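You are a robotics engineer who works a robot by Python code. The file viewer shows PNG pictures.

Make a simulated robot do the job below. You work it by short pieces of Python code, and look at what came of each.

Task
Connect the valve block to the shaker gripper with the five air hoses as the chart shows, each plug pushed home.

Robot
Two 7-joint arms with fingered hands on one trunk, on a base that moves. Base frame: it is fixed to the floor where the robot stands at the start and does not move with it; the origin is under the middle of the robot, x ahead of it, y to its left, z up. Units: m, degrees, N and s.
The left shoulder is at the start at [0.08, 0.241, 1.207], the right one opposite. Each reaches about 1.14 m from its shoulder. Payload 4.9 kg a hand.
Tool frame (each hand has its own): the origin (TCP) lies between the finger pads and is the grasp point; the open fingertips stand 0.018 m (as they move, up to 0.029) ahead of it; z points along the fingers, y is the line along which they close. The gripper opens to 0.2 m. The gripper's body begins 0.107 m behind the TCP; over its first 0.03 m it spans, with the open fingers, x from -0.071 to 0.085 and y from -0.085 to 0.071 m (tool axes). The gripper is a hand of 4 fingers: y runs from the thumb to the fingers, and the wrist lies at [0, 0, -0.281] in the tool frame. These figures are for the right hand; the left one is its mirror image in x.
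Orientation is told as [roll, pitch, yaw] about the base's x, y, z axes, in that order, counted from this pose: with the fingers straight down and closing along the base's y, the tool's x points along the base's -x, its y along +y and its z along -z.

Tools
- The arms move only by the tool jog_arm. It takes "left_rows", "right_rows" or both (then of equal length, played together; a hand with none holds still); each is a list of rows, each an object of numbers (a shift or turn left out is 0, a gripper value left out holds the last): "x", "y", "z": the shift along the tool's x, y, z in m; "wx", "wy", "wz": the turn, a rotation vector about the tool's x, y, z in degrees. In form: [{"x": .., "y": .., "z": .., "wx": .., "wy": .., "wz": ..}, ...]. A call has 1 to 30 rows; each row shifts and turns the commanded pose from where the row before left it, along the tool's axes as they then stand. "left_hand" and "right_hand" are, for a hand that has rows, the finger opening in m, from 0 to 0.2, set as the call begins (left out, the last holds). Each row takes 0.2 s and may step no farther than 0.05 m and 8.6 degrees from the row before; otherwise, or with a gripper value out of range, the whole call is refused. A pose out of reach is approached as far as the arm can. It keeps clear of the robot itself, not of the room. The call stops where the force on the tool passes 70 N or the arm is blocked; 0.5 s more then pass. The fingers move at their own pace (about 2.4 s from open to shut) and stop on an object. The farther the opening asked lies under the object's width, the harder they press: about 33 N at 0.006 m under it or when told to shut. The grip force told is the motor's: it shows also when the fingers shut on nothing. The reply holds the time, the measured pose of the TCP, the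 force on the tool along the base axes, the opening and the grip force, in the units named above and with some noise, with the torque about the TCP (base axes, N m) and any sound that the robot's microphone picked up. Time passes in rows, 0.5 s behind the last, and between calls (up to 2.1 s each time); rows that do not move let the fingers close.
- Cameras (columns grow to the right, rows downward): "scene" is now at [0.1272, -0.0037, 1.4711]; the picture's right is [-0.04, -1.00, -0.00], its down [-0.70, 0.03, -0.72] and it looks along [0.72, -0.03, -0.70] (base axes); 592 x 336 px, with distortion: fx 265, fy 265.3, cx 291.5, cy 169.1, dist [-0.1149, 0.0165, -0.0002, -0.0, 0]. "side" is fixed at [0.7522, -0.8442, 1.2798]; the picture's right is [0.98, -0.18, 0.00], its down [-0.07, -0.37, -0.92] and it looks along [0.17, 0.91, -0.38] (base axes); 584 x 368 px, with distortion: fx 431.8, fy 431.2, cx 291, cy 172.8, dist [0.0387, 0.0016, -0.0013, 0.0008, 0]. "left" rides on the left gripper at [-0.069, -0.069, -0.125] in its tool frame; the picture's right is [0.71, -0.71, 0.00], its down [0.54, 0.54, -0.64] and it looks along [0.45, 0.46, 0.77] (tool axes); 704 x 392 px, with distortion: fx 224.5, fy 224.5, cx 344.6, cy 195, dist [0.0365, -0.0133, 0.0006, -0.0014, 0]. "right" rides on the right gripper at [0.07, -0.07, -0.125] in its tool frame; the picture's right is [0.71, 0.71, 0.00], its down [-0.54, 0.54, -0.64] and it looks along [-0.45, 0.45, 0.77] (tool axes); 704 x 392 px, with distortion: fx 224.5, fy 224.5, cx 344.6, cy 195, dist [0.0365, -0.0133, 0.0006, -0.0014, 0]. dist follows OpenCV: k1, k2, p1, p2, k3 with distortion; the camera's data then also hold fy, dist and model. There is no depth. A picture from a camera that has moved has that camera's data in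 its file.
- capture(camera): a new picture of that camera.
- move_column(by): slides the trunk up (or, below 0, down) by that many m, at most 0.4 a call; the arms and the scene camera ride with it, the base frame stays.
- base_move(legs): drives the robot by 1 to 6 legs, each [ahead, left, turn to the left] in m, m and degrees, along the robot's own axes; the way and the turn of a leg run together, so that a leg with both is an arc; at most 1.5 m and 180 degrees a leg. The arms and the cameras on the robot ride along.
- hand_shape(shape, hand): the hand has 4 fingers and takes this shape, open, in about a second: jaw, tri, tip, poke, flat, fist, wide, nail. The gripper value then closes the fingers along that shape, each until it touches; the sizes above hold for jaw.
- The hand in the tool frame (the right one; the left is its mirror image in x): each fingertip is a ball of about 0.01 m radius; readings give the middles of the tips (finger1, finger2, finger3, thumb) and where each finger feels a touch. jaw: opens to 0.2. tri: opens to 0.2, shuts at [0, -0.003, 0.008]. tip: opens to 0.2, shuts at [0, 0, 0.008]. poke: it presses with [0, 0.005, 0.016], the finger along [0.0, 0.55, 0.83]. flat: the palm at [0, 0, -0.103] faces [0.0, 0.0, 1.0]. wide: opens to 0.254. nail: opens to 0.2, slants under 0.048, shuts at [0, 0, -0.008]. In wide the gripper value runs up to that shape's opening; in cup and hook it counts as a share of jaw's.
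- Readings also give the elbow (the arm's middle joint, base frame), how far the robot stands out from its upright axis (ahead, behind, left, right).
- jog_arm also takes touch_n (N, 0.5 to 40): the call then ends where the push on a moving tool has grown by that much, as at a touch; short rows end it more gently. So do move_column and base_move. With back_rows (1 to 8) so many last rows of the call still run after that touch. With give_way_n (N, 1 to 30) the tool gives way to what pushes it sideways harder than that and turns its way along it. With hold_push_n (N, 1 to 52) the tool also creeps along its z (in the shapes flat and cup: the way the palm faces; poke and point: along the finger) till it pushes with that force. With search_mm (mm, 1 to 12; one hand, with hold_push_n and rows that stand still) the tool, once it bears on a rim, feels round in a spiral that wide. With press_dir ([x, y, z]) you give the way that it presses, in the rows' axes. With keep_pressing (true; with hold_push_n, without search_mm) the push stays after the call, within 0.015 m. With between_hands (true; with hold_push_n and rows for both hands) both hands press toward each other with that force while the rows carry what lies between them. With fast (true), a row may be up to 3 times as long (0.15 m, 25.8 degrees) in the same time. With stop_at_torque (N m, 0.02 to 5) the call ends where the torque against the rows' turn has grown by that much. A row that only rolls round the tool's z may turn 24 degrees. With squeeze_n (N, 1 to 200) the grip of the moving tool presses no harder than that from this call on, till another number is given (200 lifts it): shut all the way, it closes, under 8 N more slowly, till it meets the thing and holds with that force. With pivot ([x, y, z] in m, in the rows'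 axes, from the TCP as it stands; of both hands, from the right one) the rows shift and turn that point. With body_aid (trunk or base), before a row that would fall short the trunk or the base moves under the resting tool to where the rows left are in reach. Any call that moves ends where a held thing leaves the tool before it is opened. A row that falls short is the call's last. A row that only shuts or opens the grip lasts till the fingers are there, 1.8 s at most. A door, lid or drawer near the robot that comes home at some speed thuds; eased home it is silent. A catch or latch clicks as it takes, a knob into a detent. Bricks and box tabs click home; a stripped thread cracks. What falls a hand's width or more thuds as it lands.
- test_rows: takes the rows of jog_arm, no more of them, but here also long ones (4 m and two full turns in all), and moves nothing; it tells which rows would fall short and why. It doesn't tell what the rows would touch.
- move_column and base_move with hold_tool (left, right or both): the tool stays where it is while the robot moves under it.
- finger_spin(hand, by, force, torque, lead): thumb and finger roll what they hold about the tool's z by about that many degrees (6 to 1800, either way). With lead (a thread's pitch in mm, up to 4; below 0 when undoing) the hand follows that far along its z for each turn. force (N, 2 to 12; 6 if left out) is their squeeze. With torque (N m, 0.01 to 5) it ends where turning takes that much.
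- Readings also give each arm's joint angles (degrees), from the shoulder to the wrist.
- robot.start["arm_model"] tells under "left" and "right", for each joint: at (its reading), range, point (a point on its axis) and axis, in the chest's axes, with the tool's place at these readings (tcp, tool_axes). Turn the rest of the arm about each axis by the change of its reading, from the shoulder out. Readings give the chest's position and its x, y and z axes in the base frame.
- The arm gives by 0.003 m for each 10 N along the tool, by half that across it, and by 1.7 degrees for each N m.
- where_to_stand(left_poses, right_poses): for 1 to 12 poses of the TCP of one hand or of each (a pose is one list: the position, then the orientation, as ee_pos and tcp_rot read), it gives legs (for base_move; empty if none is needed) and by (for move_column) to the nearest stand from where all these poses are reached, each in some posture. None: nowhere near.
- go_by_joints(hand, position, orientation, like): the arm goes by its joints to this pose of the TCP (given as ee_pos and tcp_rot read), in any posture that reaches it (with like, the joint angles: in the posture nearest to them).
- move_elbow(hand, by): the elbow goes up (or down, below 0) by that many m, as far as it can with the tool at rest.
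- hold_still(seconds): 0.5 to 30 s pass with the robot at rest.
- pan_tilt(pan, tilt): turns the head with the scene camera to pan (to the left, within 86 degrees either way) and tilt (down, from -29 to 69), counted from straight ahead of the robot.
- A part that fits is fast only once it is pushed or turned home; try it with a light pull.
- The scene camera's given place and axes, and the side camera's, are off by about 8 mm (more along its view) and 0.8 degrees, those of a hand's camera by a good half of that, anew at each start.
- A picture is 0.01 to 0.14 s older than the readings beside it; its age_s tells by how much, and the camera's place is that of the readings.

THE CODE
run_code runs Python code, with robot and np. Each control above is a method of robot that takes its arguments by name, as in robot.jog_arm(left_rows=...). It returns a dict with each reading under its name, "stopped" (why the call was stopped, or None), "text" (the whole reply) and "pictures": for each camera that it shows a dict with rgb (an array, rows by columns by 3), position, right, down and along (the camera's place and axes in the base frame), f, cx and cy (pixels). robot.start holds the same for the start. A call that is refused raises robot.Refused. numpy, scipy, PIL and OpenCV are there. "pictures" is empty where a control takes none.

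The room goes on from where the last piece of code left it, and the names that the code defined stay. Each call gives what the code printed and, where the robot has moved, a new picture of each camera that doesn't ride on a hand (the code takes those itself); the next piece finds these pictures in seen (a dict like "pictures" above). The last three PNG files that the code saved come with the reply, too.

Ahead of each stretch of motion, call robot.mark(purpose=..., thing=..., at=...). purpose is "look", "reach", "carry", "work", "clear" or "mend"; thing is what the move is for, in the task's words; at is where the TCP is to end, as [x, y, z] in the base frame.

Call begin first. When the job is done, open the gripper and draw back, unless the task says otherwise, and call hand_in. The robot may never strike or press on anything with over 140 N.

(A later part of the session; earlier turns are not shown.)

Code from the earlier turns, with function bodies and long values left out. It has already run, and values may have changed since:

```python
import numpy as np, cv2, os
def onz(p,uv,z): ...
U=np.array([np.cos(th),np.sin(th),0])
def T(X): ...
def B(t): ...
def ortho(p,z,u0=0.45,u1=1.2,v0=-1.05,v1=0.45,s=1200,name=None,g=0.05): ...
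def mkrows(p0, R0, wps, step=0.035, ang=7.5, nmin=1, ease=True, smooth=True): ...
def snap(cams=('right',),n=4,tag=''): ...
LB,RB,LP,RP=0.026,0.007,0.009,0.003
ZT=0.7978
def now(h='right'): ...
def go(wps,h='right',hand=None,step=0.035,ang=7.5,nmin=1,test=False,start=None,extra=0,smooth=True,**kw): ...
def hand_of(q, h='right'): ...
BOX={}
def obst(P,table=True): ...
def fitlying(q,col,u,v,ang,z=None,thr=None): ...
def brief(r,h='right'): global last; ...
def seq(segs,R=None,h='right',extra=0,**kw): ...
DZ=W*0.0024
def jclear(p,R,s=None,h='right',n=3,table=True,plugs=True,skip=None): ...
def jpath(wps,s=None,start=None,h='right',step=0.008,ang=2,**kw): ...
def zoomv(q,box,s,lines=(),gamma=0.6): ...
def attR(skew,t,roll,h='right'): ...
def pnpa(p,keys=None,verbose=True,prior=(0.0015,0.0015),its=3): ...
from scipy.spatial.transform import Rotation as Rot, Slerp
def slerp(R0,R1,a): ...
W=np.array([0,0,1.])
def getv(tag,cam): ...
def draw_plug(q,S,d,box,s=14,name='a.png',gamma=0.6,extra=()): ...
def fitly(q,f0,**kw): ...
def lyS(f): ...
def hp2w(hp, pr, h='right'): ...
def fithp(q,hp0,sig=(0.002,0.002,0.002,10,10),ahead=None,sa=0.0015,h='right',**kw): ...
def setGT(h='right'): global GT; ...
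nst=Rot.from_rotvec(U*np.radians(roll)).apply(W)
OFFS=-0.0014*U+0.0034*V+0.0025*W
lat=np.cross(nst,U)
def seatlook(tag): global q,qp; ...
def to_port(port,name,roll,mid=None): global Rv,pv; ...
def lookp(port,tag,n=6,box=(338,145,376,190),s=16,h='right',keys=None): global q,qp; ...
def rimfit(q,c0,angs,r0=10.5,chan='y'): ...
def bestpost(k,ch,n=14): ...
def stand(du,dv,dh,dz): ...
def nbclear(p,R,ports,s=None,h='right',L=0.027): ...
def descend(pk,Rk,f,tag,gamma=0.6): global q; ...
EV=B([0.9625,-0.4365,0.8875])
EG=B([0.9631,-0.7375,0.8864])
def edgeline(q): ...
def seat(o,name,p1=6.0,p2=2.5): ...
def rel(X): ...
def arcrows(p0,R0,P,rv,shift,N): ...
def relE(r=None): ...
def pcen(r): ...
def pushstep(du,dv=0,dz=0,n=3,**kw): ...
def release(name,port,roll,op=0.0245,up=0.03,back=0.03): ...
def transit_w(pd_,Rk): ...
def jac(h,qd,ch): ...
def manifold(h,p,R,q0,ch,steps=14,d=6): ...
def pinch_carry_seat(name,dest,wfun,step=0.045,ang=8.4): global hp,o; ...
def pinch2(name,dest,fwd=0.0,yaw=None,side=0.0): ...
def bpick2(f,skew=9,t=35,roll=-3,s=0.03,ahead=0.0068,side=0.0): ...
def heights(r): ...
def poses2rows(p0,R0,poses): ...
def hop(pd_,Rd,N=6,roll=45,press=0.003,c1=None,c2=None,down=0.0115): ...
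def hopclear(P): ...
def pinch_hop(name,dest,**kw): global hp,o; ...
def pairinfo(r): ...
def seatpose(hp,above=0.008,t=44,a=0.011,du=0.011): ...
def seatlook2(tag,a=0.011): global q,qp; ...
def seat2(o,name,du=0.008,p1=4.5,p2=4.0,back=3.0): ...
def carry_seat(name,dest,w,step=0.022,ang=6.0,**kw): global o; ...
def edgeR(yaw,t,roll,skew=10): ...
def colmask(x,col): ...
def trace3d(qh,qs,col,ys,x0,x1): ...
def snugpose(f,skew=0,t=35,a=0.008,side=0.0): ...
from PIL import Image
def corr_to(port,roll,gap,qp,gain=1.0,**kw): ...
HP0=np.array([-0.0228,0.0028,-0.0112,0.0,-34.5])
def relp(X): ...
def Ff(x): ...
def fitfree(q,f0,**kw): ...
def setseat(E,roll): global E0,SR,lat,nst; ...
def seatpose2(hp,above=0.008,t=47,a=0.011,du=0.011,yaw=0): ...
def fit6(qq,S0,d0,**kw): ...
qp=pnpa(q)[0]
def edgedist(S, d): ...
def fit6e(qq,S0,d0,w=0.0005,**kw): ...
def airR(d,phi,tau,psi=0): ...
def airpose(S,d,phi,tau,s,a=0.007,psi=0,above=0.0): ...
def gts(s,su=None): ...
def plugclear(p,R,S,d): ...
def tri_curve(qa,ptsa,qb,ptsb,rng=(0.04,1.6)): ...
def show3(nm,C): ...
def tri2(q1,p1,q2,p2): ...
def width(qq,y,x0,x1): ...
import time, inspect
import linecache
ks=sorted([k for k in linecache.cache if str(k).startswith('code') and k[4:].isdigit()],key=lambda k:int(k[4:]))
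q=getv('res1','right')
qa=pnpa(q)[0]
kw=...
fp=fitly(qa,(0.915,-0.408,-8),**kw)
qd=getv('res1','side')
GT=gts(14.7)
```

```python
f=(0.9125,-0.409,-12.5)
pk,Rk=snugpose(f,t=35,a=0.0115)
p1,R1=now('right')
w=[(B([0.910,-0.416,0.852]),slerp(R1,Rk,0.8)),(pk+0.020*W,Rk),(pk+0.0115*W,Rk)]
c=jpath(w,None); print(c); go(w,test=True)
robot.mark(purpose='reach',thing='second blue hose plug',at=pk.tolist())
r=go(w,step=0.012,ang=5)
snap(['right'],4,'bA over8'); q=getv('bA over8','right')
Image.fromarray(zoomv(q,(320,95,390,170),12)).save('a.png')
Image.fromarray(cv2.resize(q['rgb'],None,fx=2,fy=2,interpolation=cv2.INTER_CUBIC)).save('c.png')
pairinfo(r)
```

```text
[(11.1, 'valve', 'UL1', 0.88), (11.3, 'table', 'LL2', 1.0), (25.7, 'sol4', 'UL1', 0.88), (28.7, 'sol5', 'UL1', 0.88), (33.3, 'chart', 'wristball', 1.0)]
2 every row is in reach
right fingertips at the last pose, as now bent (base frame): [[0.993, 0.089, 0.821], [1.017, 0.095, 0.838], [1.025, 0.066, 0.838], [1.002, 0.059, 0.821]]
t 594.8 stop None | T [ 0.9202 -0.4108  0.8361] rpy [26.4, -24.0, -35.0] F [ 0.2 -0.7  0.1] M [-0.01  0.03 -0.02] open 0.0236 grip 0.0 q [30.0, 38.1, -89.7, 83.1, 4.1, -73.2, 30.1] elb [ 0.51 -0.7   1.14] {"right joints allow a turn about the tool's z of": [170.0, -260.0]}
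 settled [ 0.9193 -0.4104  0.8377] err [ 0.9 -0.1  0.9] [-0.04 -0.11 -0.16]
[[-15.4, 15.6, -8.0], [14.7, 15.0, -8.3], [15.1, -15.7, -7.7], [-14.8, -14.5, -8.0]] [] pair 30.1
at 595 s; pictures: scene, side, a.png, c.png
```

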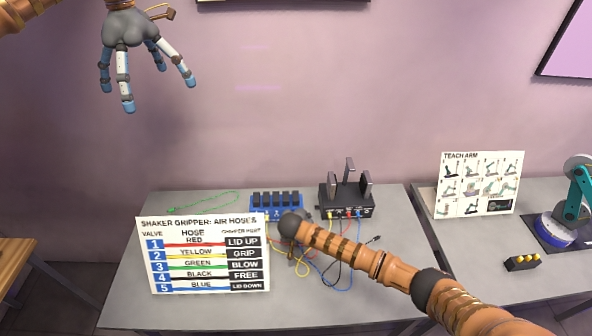

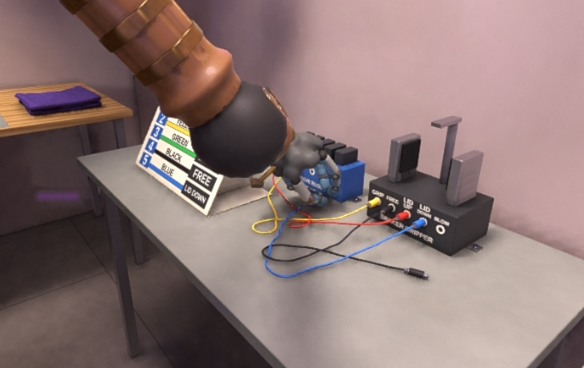

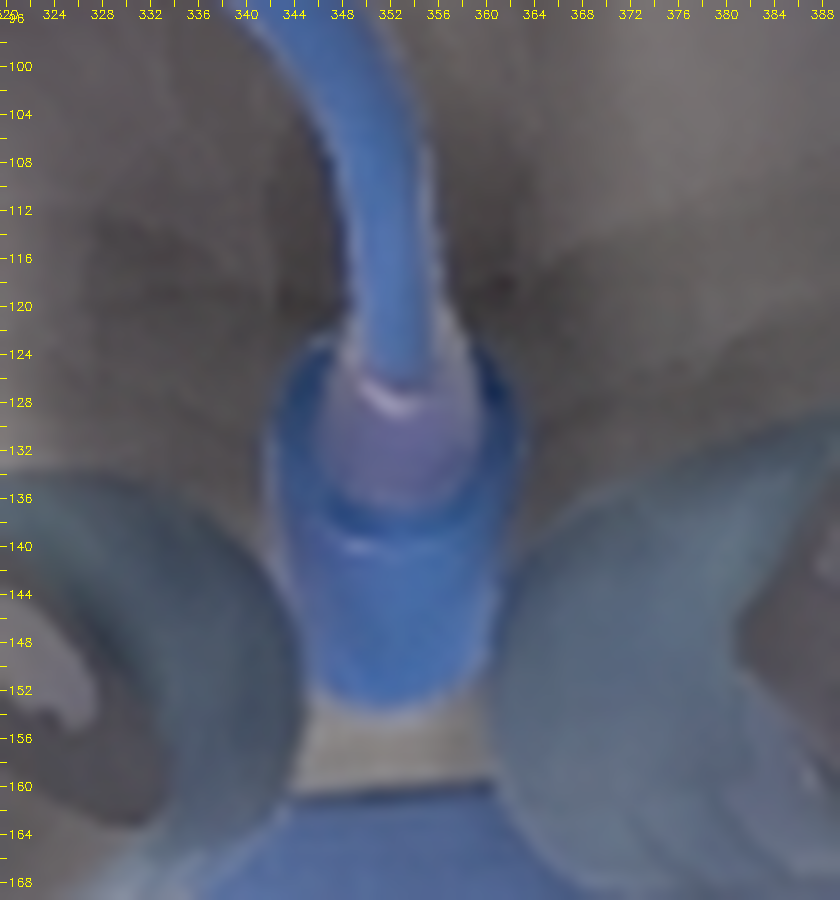

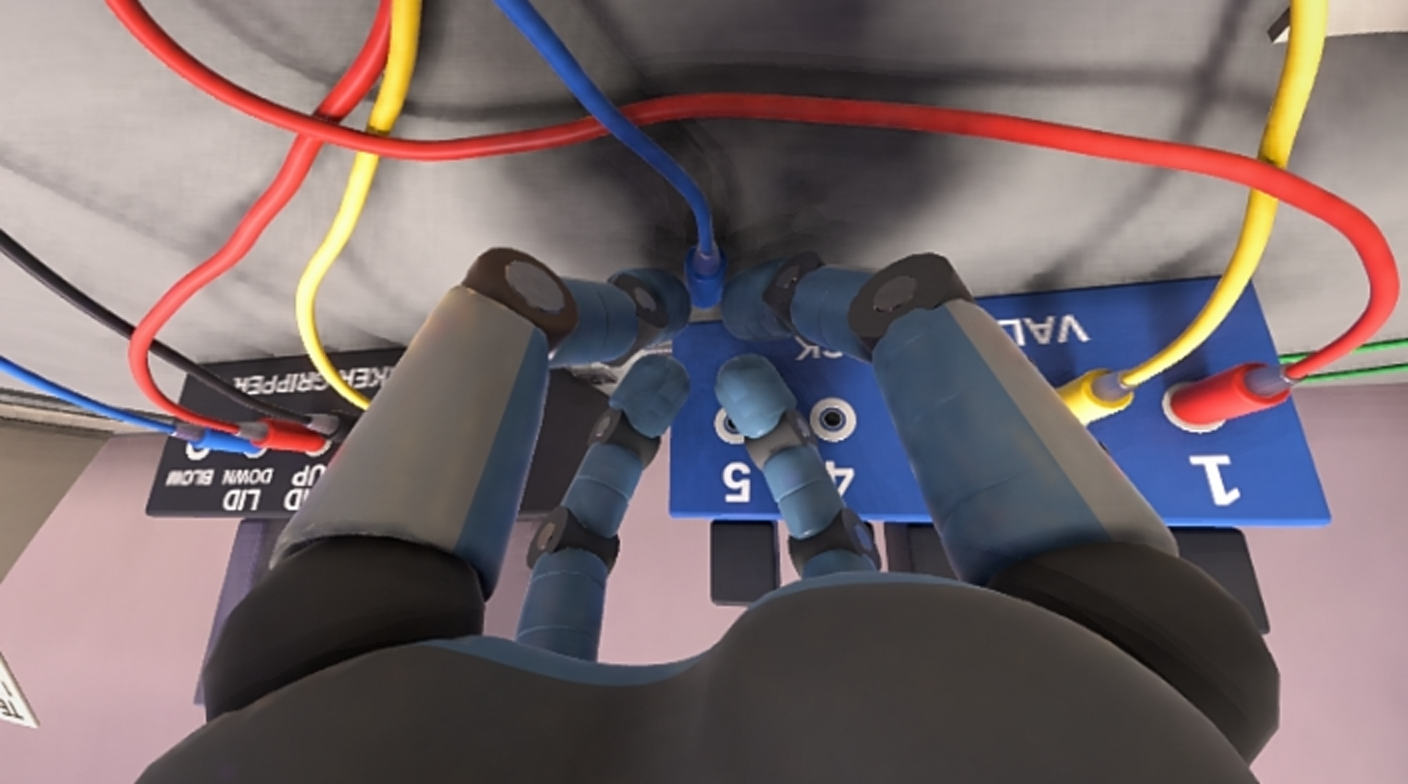

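```python
kw=dict(rear=[(341.6,131),(343.3,125.7),(346,122.8),(361,125),(363.1,130.5)],sides=[(342.2,138),(343.3,143),(362.4,137),(361.7,141)],front=[(347,152.3),(351.5,153.9),(356,152.8),(359,150.5)],tailroot=[(345.8,131),(348,135.3),(352.5,137),(357,135.3),(359.5,130.5)],tailend=(352.6,123.5))
f1=fitly(q,f,**kw); f2=fitfree(q,f1,**kw)
p1,R1=now('right')
for ff in (f1,f2):
    pk2,Rk2=snugpose(ff,t=35,a=0.0115); print(np.round(T(pk2-p1)*1000,1))
print(HP0)
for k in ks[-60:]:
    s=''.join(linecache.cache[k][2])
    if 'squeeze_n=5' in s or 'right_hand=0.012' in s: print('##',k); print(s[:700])
```

```text
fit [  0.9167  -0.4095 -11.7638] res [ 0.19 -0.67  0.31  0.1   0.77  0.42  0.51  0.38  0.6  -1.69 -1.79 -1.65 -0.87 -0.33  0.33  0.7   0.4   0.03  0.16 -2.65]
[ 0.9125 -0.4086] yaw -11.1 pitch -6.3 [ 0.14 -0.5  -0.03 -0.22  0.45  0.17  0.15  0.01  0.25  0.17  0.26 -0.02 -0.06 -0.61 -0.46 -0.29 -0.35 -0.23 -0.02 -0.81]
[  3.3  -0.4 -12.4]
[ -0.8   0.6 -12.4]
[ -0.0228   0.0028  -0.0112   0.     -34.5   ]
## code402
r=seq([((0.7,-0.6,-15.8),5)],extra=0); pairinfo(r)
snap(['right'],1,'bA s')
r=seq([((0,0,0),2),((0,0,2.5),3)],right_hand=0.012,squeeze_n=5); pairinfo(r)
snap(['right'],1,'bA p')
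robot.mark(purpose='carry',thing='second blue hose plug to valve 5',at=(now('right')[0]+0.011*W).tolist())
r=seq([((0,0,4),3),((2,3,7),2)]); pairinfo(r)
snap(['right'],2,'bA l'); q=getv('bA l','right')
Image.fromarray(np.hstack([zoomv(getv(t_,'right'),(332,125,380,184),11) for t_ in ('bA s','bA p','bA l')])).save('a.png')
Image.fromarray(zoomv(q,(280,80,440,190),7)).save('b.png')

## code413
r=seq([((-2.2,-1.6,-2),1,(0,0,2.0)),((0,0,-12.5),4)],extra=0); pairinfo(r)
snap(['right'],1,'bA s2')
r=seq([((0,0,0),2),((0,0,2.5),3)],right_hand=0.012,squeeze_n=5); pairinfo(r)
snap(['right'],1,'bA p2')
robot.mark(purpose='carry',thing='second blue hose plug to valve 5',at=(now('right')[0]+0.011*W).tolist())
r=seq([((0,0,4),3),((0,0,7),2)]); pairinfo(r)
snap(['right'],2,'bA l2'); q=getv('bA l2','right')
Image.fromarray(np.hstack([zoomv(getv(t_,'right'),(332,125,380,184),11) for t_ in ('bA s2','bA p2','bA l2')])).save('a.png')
at 595 s; pictures: none, as the robot has not moved
```

```python
r=seq([((-0.6,0.5,-16.7),5)],extra=0); pairinfo(r)
snap(['right'],1,'bA s8')
r=seq([((0,0,0),2),((0,0,2.5),3)],right_hand=0.0125,squeeze_n=10); pairinfo(r)
snap(['right'],1,'bA p8')
robot.mark(purpose='carry',thing='second blue hose plug to valve 5',at=(now('right')[0]+0.011*W).tolist())
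r=seq([((0,0,4),3),((-2,0,7),2)]); pairinfo(r)
snap(['right'],2,'bA l8'); q=getv('bA l8','right')
Image.fromarray(np.hstack([zoomv(getv(t_,'right'),(332,125,380,184),11) for t_ in ('bA s8','bA p8','bA l8')])).save('a.png')
Image.fromarray(zoomv(q,(280,80,440,190),7)).save('b.png')
```

```text
t 596.3 T [ 0.9194 -0.4109  0.8234] [26.4, -24.1, -35.0] F [-1.6 -2.  12. ] M [-0.09  0.11  0.01] open 0.024 grip 0.0 stop None heard None
   touch [[17.1, -4.8, 14.5], None, None, [5.8, -18.1, 16.2]] tips [[21.3, 1.9, 8.4], [0.2, 21.0, 8.3], [-21.8, -0.4, 7.7], [-0.2, -17.7, 6.2]]
[[-13.7, 16.4, -8.4], [14.7, 15.0, -8.3], [15.1, -15.7, -7.7], [-12.4, -12.7, -6.2]] [[-15.5, 8.7, -14.5], None, None, [-16.9, -8.7, -16.2]] pair 29.2
t 597.8 T [ 0.919  -0.4105  0.8241] [26.3, -24.0, -34.9] F [0.6 1.1 4.4] M [ 0.    0.   -0.02] open 0.0217 grip 5.8 stop None heard None
   touch [[13.7, -1.3, 7.5], None, None, [6.3, -13.2, 10.4]] tips [[18.0, 4.7, 6.8], [1.6, 12.6, 3.8], [-12.0, -1.1, 4.3], [0.0, -15.0, 4.7]]
[[-9.4, 16.1, -6.8], [7.8, 10.0, -3.8], [7.7, -9.3, -4.3], [-10.6, -10.6, -4.7]] [[-10.6, 8.8, -7.5], None, None, [-13.8, -4.9, -10.4]] pair 26.8
t 599.2 T [ 0.9173 -0.4107  0.8323] [26.4, -23.9, -35.0] F [0.  0.2 0.6] M [-0.01 -0.03  0.  ] open 0.0205 grip 4.6 stop None heard None
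   touch [[13.5, -4.1, 9.4], None, None, [5.5, -13.9, 8.8]] tips [[16.9, 3.7, 6.6], [0.1, 12.8, 5.5], [-13.1, -0.8, 4.6], [-0.2, -18.9, 7.2]]
[[-9.3, 14.6, -6.6], [9.0, 9.1, -5.5], [8.7, -9.8, -4.6], [-13.2, -13.5, -7.2]] [[-12.4, 6.6, -9.4], None, None, [-13.7, -5.9, -8.8]] pair 28.3
at 599 s; pictures: scene, side, a.png, b.png
```

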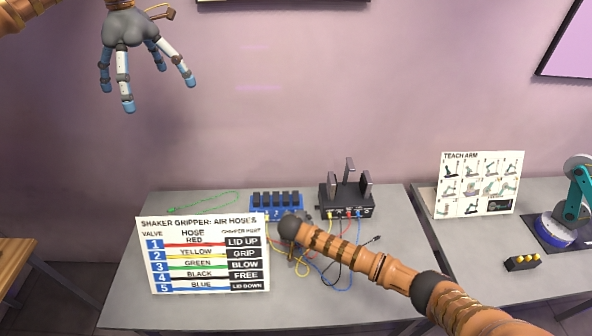

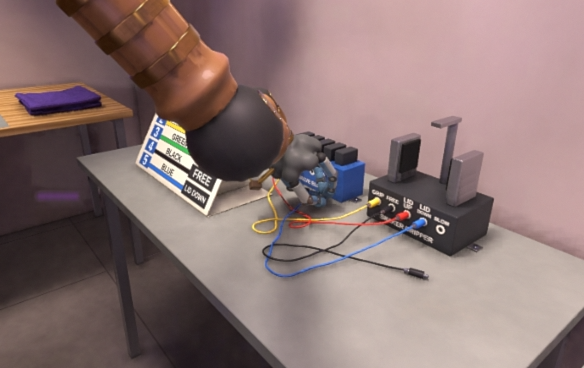

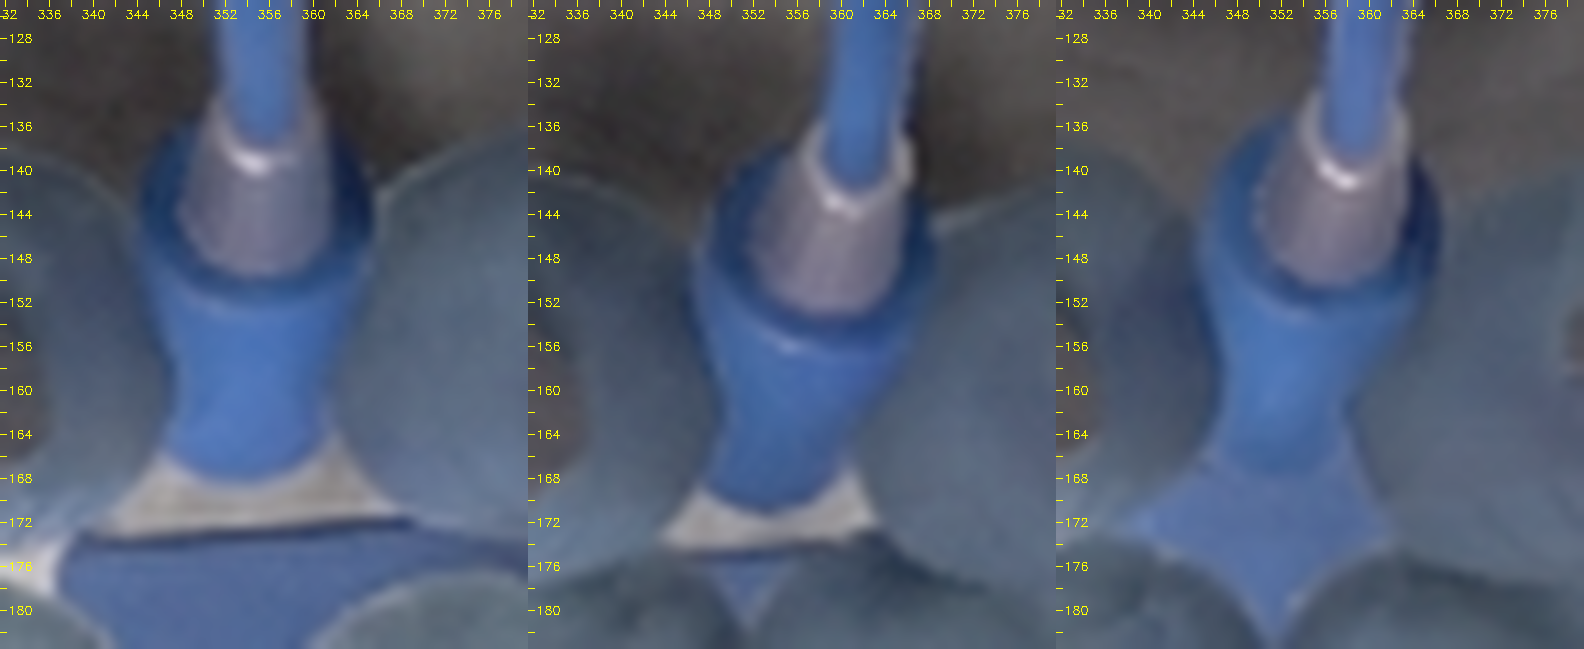

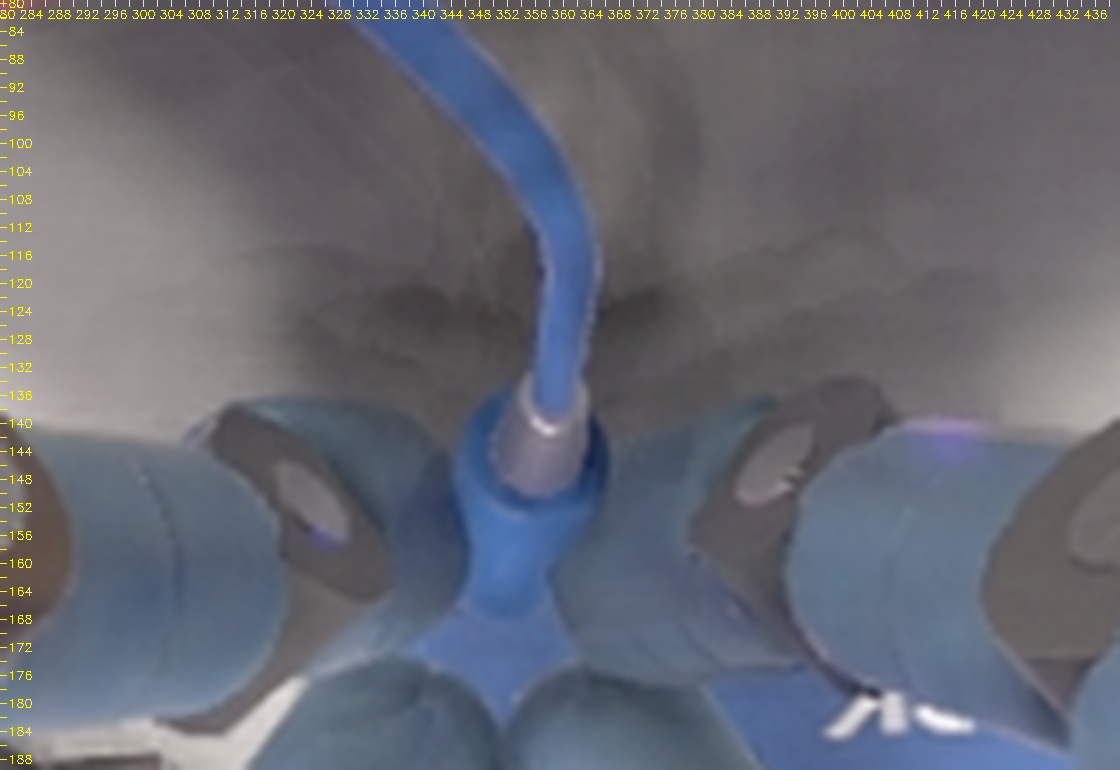

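```python
setGT(); print(GT)
kw=dict(rear=[(344.4,146),(346,139.5),(350,135.6),(364.8,138.8),(366.6,144)],front=[(348,166.2),(351.5,167.4),(355,167)],tailroot=[(349.6,144.5),(352,149),(356.5,150.6),(361,149),(363.3,144)],tailend=(358.6,136))
hp=fithp(q,HP0,sig=(0.003,0.003,0.003,15,10),**kw)
draw_plug(q,*hp2w(hp,hand_of(q)),(332,125,380,184),s=13)
setseat(EV,30)
for y in (0,6,-6):
    ps,Rs=seatpose2(hp,above=0.008,t=47,du=0.011,yaw=y); print(y,np.round(T(ps),4),jclear(ps,Rs,None,n=5))
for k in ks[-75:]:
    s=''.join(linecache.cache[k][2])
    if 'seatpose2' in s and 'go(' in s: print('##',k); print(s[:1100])
```

```text
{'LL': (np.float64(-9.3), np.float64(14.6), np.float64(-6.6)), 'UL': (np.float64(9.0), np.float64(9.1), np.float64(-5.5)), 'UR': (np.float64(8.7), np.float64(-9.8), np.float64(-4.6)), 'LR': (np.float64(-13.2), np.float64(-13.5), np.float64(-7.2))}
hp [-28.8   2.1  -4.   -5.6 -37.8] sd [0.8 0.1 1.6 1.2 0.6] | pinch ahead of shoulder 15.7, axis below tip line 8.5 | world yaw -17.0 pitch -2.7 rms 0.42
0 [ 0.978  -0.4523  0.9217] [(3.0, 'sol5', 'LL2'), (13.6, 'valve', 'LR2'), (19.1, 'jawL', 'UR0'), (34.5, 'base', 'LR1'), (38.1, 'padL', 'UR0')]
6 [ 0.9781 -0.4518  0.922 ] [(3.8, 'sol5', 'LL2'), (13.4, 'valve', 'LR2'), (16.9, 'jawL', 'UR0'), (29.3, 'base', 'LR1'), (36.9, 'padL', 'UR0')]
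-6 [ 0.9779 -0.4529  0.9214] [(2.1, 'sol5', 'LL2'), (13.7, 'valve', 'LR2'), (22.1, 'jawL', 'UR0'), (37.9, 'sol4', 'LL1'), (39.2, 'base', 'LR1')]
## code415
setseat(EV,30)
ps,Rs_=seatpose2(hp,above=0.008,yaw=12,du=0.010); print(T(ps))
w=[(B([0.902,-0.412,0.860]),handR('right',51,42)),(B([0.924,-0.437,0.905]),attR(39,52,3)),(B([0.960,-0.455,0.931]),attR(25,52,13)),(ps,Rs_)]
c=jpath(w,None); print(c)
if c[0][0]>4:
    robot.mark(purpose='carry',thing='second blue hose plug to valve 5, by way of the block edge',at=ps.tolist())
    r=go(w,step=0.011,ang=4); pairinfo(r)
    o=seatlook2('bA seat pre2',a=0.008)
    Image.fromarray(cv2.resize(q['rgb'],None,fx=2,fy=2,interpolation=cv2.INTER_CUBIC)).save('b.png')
at 599 s; pictures: a.png
```

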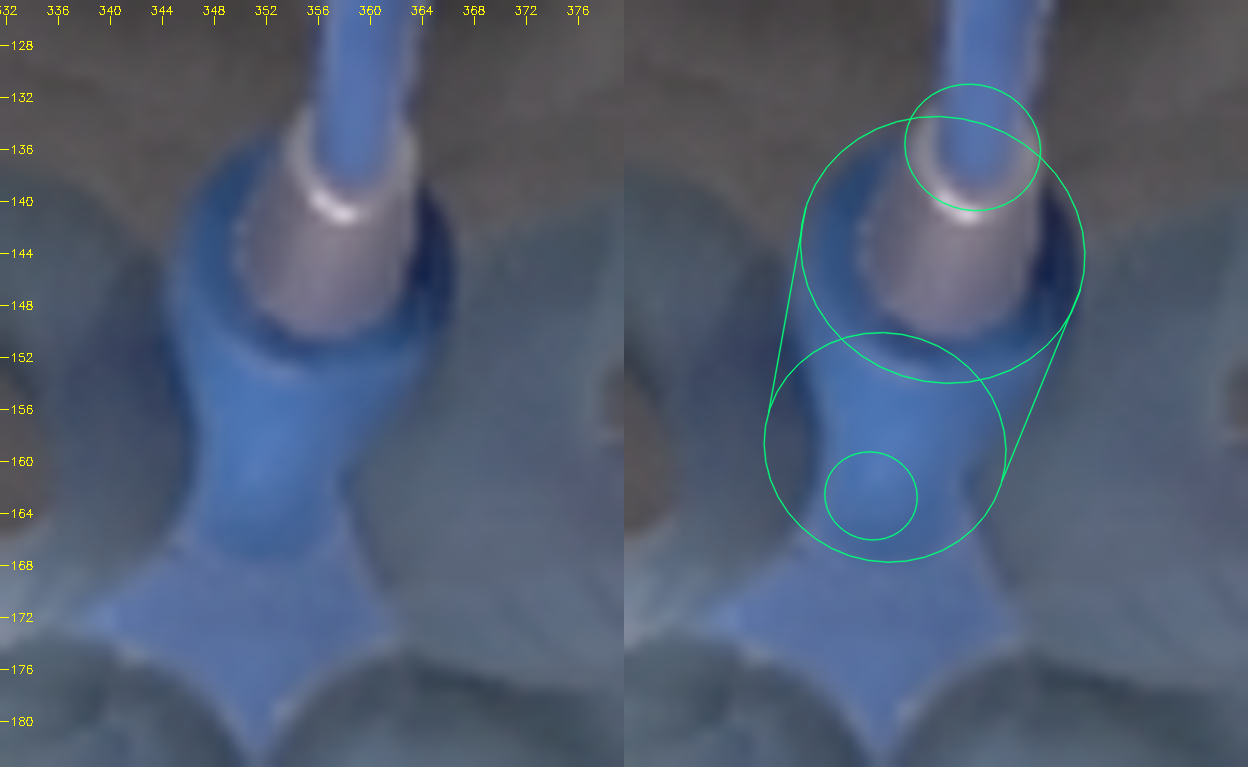

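```python
hp=fithp(q,HP0,sig=(0.002,0.002,0.002,15,10),ahead=0.0105,sa=0.0007,**kw)
draw_plug(q,*hp2w(hp,hand_of(q)),(332,125,380,184),s=13)
for y in (0,6):
    ps,Rs=seatpose2(hp,above=0.008,t=47,du=0.010,yaw=y); print(y,np.round(T(ps),4),jclear(ps,Rs,None,n=5))
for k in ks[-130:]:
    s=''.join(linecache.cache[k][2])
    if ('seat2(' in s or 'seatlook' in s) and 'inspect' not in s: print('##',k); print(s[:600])
print(BOX)
```

```text
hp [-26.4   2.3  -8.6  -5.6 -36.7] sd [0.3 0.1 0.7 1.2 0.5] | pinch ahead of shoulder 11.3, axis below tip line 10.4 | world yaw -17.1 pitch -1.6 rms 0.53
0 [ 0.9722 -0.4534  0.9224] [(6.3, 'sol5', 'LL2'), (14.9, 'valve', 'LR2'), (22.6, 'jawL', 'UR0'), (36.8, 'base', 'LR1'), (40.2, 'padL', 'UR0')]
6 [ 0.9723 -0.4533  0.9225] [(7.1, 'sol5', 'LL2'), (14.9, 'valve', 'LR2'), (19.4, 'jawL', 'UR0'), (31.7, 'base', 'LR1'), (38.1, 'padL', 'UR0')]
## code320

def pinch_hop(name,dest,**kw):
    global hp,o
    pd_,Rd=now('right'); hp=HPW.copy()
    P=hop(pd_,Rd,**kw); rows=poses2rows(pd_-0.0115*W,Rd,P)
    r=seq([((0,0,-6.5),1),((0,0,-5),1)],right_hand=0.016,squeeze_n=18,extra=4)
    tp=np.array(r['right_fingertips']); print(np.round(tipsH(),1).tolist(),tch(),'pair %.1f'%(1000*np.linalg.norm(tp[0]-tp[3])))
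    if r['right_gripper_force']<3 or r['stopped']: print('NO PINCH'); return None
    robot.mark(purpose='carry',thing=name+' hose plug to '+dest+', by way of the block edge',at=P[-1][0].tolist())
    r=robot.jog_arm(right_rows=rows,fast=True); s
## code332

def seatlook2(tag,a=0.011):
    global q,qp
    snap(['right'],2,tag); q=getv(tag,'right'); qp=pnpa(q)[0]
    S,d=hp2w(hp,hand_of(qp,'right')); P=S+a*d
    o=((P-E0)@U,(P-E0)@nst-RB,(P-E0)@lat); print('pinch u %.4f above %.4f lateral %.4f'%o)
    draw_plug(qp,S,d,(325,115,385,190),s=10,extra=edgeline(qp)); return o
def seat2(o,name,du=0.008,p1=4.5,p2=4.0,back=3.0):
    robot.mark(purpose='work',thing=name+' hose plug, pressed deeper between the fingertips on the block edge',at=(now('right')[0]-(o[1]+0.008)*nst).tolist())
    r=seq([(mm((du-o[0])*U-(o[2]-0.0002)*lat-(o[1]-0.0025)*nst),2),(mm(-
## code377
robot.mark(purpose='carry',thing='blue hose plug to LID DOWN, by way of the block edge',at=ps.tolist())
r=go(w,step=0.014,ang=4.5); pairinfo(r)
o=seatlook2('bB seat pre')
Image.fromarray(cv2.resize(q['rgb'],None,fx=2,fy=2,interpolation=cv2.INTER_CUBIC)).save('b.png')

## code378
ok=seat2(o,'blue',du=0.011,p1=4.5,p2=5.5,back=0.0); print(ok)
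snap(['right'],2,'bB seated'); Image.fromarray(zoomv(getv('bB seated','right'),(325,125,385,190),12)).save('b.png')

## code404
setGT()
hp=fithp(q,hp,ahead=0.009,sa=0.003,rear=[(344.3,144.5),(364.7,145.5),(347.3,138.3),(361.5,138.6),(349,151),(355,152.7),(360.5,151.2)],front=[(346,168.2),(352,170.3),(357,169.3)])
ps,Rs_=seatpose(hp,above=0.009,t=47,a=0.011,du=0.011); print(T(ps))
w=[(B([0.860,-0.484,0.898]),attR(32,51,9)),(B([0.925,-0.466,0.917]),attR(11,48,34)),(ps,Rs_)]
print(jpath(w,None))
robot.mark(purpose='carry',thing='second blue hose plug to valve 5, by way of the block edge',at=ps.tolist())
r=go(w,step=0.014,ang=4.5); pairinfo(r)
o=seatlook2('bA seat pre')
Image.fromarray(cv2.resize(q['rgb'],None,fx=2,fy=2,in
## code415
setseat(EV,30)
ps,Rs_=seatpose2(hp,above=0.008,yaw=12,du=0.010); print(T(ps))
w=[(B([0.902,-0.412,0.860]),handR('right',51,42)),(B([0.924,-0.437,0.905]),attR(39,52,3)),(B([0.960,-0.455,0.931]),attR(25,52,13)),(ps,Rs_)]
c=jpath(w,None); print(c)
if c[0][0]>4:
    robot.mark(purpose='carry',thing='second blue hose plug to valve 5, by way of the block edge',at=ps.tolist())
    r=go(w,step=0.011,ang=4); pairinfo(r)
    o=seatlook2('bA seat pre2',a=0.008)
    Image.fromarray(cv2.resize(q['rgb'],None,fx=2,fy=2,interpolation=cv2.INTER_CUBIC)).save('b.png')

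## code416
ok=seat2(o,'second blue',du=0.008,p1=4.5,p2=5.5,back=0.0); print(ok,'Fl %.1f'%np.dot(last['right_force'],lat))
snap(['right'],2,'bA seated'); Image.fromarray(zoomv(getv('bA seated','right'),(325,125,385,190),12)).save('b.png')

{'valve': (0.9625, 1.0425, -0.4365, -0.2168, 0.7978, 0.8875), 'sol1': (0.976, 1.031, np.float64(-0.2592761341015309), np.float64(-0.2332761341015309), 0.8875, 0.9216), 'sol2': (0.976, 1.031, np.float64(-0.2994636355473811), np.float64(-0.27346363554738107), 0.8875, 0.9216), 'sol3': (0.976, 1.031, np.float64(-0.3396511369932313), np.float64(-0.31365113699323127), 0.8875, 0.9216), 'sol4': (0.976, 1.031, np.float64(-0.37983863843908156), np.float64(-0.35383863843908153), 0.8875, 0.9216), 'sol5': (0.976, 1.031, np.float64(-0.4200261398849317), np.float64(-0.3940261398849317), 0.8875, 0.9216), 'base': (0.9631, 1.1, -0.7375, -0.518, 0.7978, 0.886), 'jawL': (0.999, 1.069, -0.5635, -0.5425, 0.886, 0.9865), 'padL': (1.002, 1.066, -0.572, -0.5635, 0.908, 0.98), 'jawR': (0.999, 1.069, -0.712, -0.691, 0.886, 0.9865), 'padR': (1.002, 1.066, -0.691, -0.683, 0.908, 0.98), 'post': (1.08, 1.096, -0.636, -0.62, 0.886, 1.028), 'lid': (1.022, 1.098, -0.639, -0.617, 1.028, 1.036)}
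at 599 s; pictures: a.png
```

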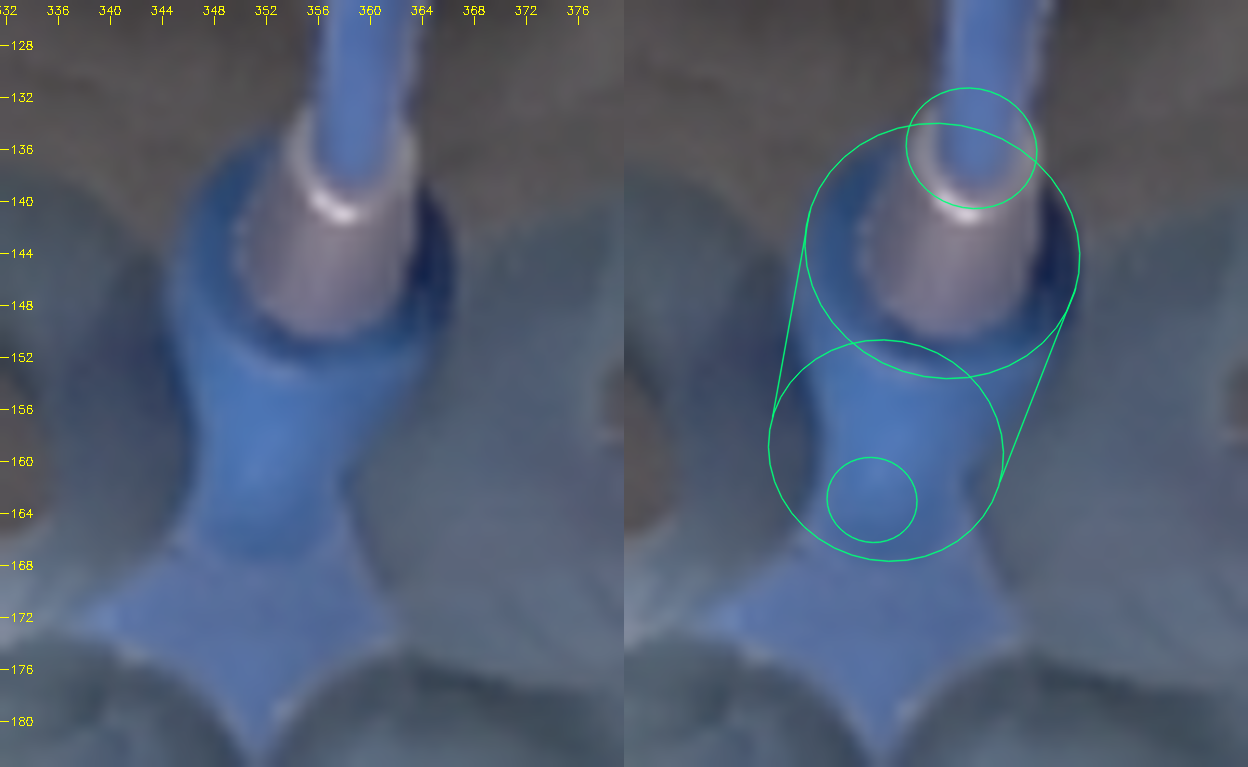

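```python
def plugpath(wps,hp,start=None):
    p0,R0=now('right') if start is None else start
    rows=mkrows(p0,R0,wps,0.004,2,ease=False); p,R=p0.copy(),R0.copy(); out=[]
    for i,w_ in enumerate(rows):
        p=p+R@np.array([w_['x'],w_['y'],w_['z']]); R=R@Rot.from_rotvec([w_['wx'],w_['wy'],w_['wz']],degrees=True).as_matrix()
        S,d=hp2w(hp,(p-OFFS,R)); P=T(np.array([S+a*d for a in (0,0.013,0.026,0.035)])); o_=obst(P,False)
        out.append(min((float((v_-np.array([RB,RB,RB,0.003])).min()),k_) for k_,v_ in o_.items())+(round((i+1)/len(rows),2),))
    return sorted(out)[:2]
ps,Rs_=seatpose2(hp,above=0.008,t=47,du=0.010,yaw=3)
w=[(B([0.913,-0.418,0.862]),attR(-5,42,2)),(B([0.922,-0.438,0.908]),attR(3,46,12)),(B([0.950,-0.452,0.927]),attR(7,47,25)),(ps,Rs_)]
c=jpath(w,None); c2=plugpath(w,hp); print(c,c2); go(w,test=True)
if c[0][0]>4 and c2[0][0]>0.005:
    robot.mark(purpose='carry',thing='second blue hose plug to valve 5, by way of the block edge',at=ps.tolist())
    r=go(w,step=0.011,ang=4); pairinfo(r)
    o=seatlook2('bA seat pre3',a=0.011)
    Image.fromarray(cv2.resize(q['rgb'],None,fx=2,fy=2,interpolation=cv2.INTER_CUBIC)).save('b.png')
```

```text
[(6.6, 'sol5', 'LL2', 1.0), (14.1, 'table', 'LR2', 0.05), (14.9, 'valve', 'LR2', 1.0), (20.9, 'jawL', 'UR0', 1.0), (33.5, 'sol4', 'UL0', 0.05)] [(0.006094085045025147, 'valve', 1.0), (0.00839974144389697, 'valve', 0.97)]
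7 every row is in reach
right fingertips at the last pose, as now bent (base frame): [[1.061, 0.079, 0.918], [1.077, 0.076, 0.929], [1.086, 0.062, 0.921], [1.073, 0.059, 0.902]]
t 602.5 stop None | T [ 0.9723 -0.4531  0.9216] rpy [57.0, -7.7, -26.6] F [-0.5 -0.1  0.1] M [-0.04 -0.03  0.02] open 0.0199 grip 4.4 q [56.6, 43.7, -102.0, 91.1, 19.0, -27.8, 19.3] elb [ 0.45 -0.83  1.16] {'right_touch': [[0.0132, -0.0041, 0.009], None, None, [0.0062, -0.0145, 0.0107]], "right joints allow a turn about the tool's z of": [210.0, -300.0]}
 settled [ 0.9705 -0.4528  0.9227] err [-1.8  0.6  0.3] [-0.16 -0.06 -0.07]
[[-9.3, 14.6, -6.6], [9.2, 8.9, -4.6], [9.3, -9.4, -3.8], [-13.8, -13.5, -7.9]] [[-12.2, 6.4, -9.0], None, None, [-14.6, -5.9, -10.7]] pair 28.5
arcs {'V4': 48, 'V5': 48} shift [ 0.2  3.2 -2.5] [-0.03 -0.04  0.19] rms mm 0.06 radii 9.18 5.00
pinch u 0.0084 above 0.0084 lateral 0.0016
at 602 s; pictures: scene, side, a.png, b.png
```

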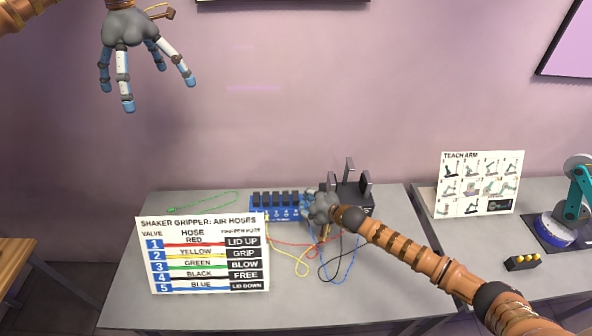

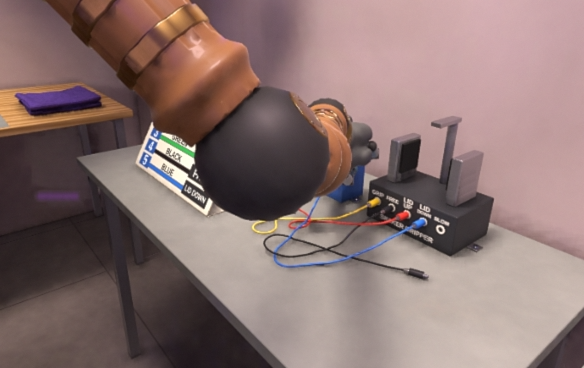

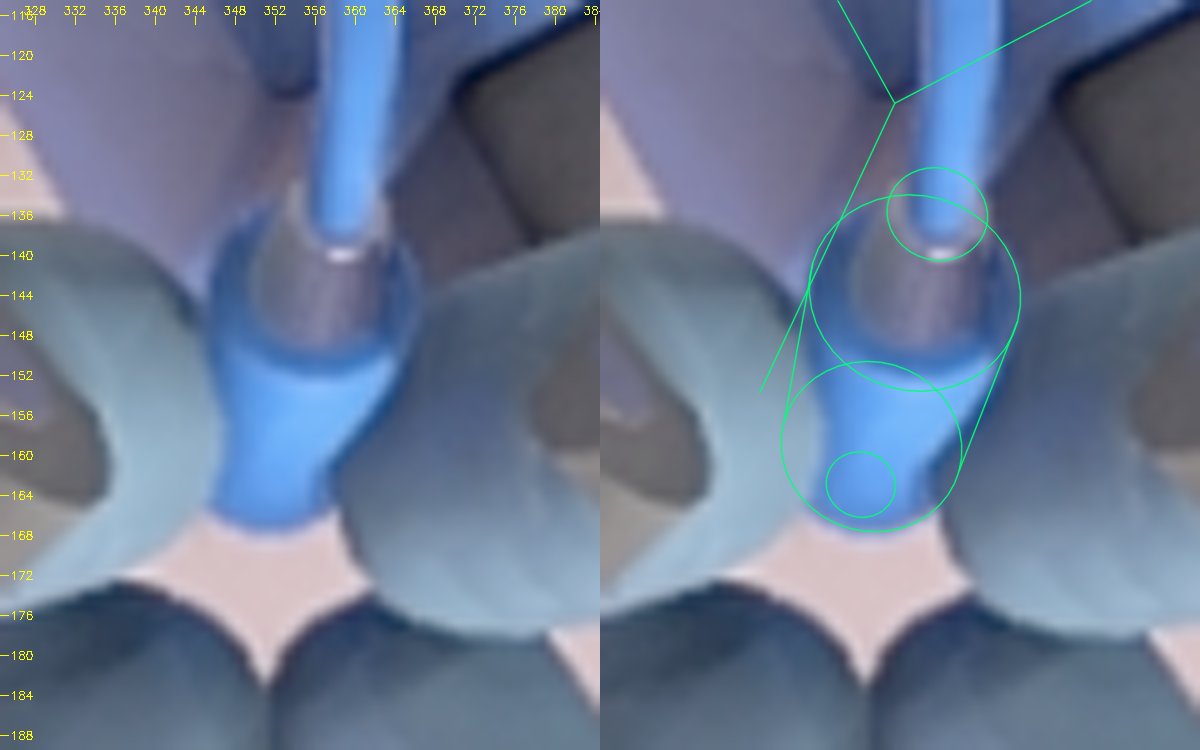

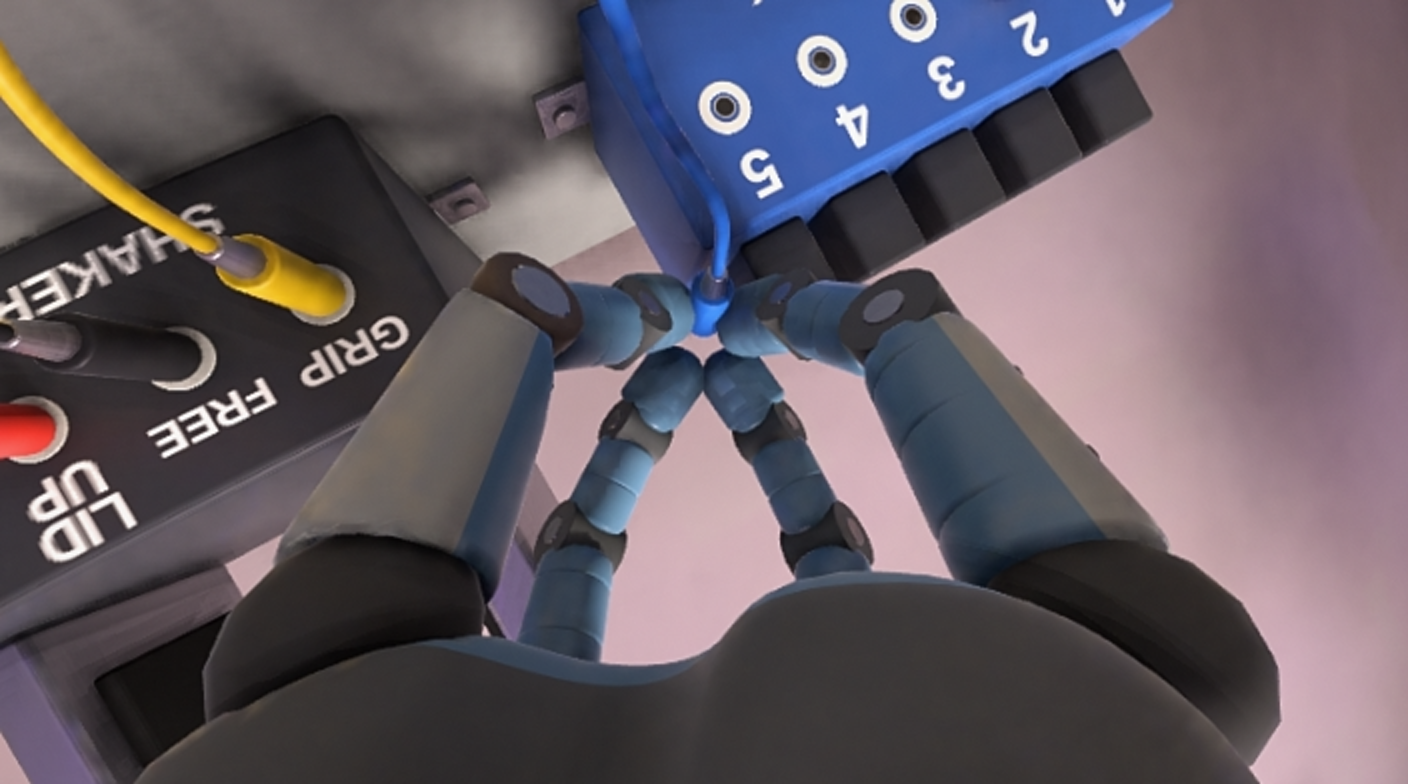

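```python
pm,Rm=hand_of(qp); setGT()
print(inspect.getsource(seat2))
for du in (0.006,0.008,0.010,0.012):
    for dep in (0,0.0053,0.0108,0.015):
        pp=pm+(du-o[0])*U-(o[2]-0.0002)*lat-(o[1]+dep)*nst
        print(du,dep,jclear(pp+DZ,Rm,None,n=3))
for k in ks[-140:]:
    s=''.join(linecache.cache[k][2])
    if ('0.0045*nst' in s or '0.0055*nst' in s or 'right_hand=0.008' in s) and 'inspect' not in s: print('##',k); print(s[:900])
```

```text
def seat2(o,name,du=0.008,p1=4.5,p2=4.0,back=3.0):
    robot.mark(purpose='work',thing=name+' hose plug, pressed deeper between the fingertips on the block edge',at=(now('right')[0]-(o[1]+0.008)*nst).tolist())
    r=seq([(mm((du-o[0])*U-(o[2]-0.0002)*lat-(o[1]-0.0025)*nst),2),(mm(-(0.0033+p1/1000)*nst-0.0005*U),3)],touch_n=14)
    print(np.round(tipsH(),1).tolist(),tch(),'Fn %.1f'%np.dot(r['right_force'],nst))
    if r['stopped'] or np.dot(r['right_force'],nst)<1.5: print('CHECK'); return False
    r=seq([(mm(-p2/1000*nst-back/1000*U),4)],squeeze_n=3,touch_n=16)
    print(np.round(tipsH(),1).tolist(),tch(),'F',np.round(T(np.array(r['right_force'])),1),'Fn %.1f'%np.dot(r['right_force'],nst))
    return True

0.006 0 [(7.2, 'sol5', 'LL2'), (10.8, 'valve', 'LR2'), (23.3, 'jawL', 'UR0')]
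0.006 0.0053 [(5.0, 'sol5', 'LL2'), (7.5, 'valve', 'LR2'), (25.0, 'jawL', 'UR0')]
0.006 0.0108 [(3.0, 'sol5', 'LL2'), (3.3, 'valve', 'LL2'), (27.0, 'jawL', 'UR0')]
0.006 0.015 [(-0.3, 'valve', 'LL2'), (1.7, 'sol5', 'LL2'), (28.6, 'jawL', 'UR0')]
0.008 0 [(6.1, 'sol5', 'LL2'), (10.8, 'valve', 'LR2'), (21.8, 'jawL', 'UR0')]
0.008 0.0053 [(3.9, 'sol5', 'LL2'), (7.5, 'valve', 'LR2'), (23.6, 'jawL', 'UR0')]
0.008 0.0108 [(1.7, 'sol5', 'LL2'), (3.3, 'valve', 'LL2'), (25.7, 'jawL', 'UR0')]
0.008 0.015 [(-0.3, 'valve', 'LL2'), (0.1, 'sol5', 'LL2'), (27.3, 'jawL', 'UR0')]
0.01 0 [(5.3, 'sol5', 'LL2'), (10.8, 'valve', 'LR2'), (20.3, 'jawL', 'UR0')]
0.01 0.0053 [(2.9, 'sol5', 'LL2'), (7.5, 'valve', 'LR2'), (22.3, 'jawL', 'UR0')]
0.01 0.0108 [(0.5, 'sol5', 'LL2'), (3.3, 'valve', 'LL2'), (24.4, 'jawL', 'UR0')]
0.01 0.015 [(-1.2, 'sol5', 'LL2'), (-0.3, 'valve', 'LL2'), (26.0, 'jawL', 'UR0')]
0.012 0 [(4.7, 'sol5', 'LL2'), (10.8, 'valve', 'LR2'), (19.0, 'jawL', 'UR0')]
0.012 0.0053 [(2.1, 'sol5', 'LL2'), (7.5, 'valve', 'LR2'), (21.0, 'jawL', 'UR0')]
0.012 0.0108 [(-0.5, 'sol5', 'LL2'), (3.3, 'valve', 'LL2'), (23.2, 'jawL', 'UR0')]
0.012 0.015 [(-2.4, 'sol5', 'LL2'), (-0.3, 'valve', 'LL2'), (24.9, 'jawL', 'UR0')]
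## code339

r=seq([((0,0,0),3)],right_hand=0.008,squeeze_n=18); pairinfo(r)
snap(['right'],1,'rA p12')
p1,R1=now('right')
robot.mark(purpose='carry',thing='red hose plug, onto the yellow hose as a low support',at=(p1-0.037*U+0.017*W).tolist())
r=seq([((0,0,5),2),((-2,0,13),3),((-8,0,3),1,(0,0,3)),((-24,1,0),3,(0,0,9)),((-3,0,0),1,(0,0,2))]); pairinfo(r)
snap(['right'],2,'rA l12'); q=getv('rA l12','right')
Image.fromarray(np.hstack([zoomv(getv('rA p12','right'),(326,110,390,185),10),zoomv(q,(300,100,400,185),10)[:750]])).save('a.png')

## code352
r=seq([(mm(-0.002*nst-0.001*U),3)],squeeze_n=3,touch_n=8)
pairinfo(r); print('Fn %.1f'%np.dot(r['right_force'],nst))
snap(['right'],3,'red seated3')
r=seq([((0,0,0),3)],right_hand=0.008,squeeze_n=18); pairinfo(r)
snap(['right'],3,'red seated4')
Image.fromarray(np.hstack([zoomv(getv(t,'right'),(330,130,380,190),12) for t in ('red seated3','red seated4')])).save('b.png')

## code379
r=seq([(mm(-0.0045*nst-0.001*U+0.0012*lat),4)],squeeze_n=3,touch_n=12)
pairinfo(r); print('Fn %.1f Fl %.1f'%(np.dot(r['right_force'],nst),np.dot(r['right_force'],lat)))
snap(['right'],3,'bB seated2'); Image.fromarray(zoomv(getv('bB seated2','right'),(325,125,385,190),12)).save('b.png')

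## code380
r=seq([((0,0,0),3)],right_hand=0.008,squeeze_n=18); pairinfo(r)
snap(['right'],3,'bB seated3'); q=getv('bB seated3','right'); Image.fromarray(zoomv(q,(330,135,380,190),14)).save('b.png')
at 602 s; pictures: none, as the robot has not moved
```

```python
ok=seat2(o,'second blue',du=0.0098,p1=4.5,p2=5.5,back=0.0); print(ok,'Fl %.1f'%np.dot(last['right_force'],lat))
snap(['right'],2,'bA seated5'); Image.fromarray(zoomv(getv('bA seated5','right'),(325,125,385,190),12)).save('b.png')
```

```text
t 604.0 T [ 0.9743 -0.4502  0.91  ] [56.9, -7.7, -26.6] F [-0.2 -2.7  2. ] M [-0.02  0.    0.04] open 0.0193 grip 7.3 stop None heard None
   touch [[13.4, -3.2, 8.1], None, None, [5.9, -13.7, 9.2]] tips [[16.3, 3.3, 5.8], [0.1, 12.1, 5.3], [-12.3, -0.8, 5.3], [-0.2, -19.5, 6.9]]
[[-9.2, 13.9, -5.8], [8.5, 8.6, -5.3], [8.1, -9.3, -5.3], [-13.6, -13.9, -6.9]] [[-11.7, 7.2, -8.1], None, None, [-13.9, -5.5, -9.2]] Fn 3.1
t 605.3 T [ 0.9758 -0.4506  0.9055] [56.8, -7.8, -26.7] F [-1.  -7.4  3.4] M [-0.12  0.05  0.03] open 0.0202 grip 3.0 stop None heard None
   touch [[10.5, -0.9, 6.9], None, None, [5.1, -14.6, 8.2]] tips [[14.5, 4.2, 4.8], [-1.1, 14.4, 4.7], [-14.7, -0.6, 4.9], [0.4, -19.7, 8.2]]
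[[-7.3, 13.2, -4.8], [11.0, 9.4, -4.7], [10.0, -10.8, -4.9], [-14.2, -13.6, -8.2]] [[-8.1, 6.8, -6.9], None, None, [-13.9, -6.7, -8.2]] F [-1.  -7.4  3.4] Fn 6.7
True Fl -4.7
at 605 s; pictures: scene, side, b.png
```

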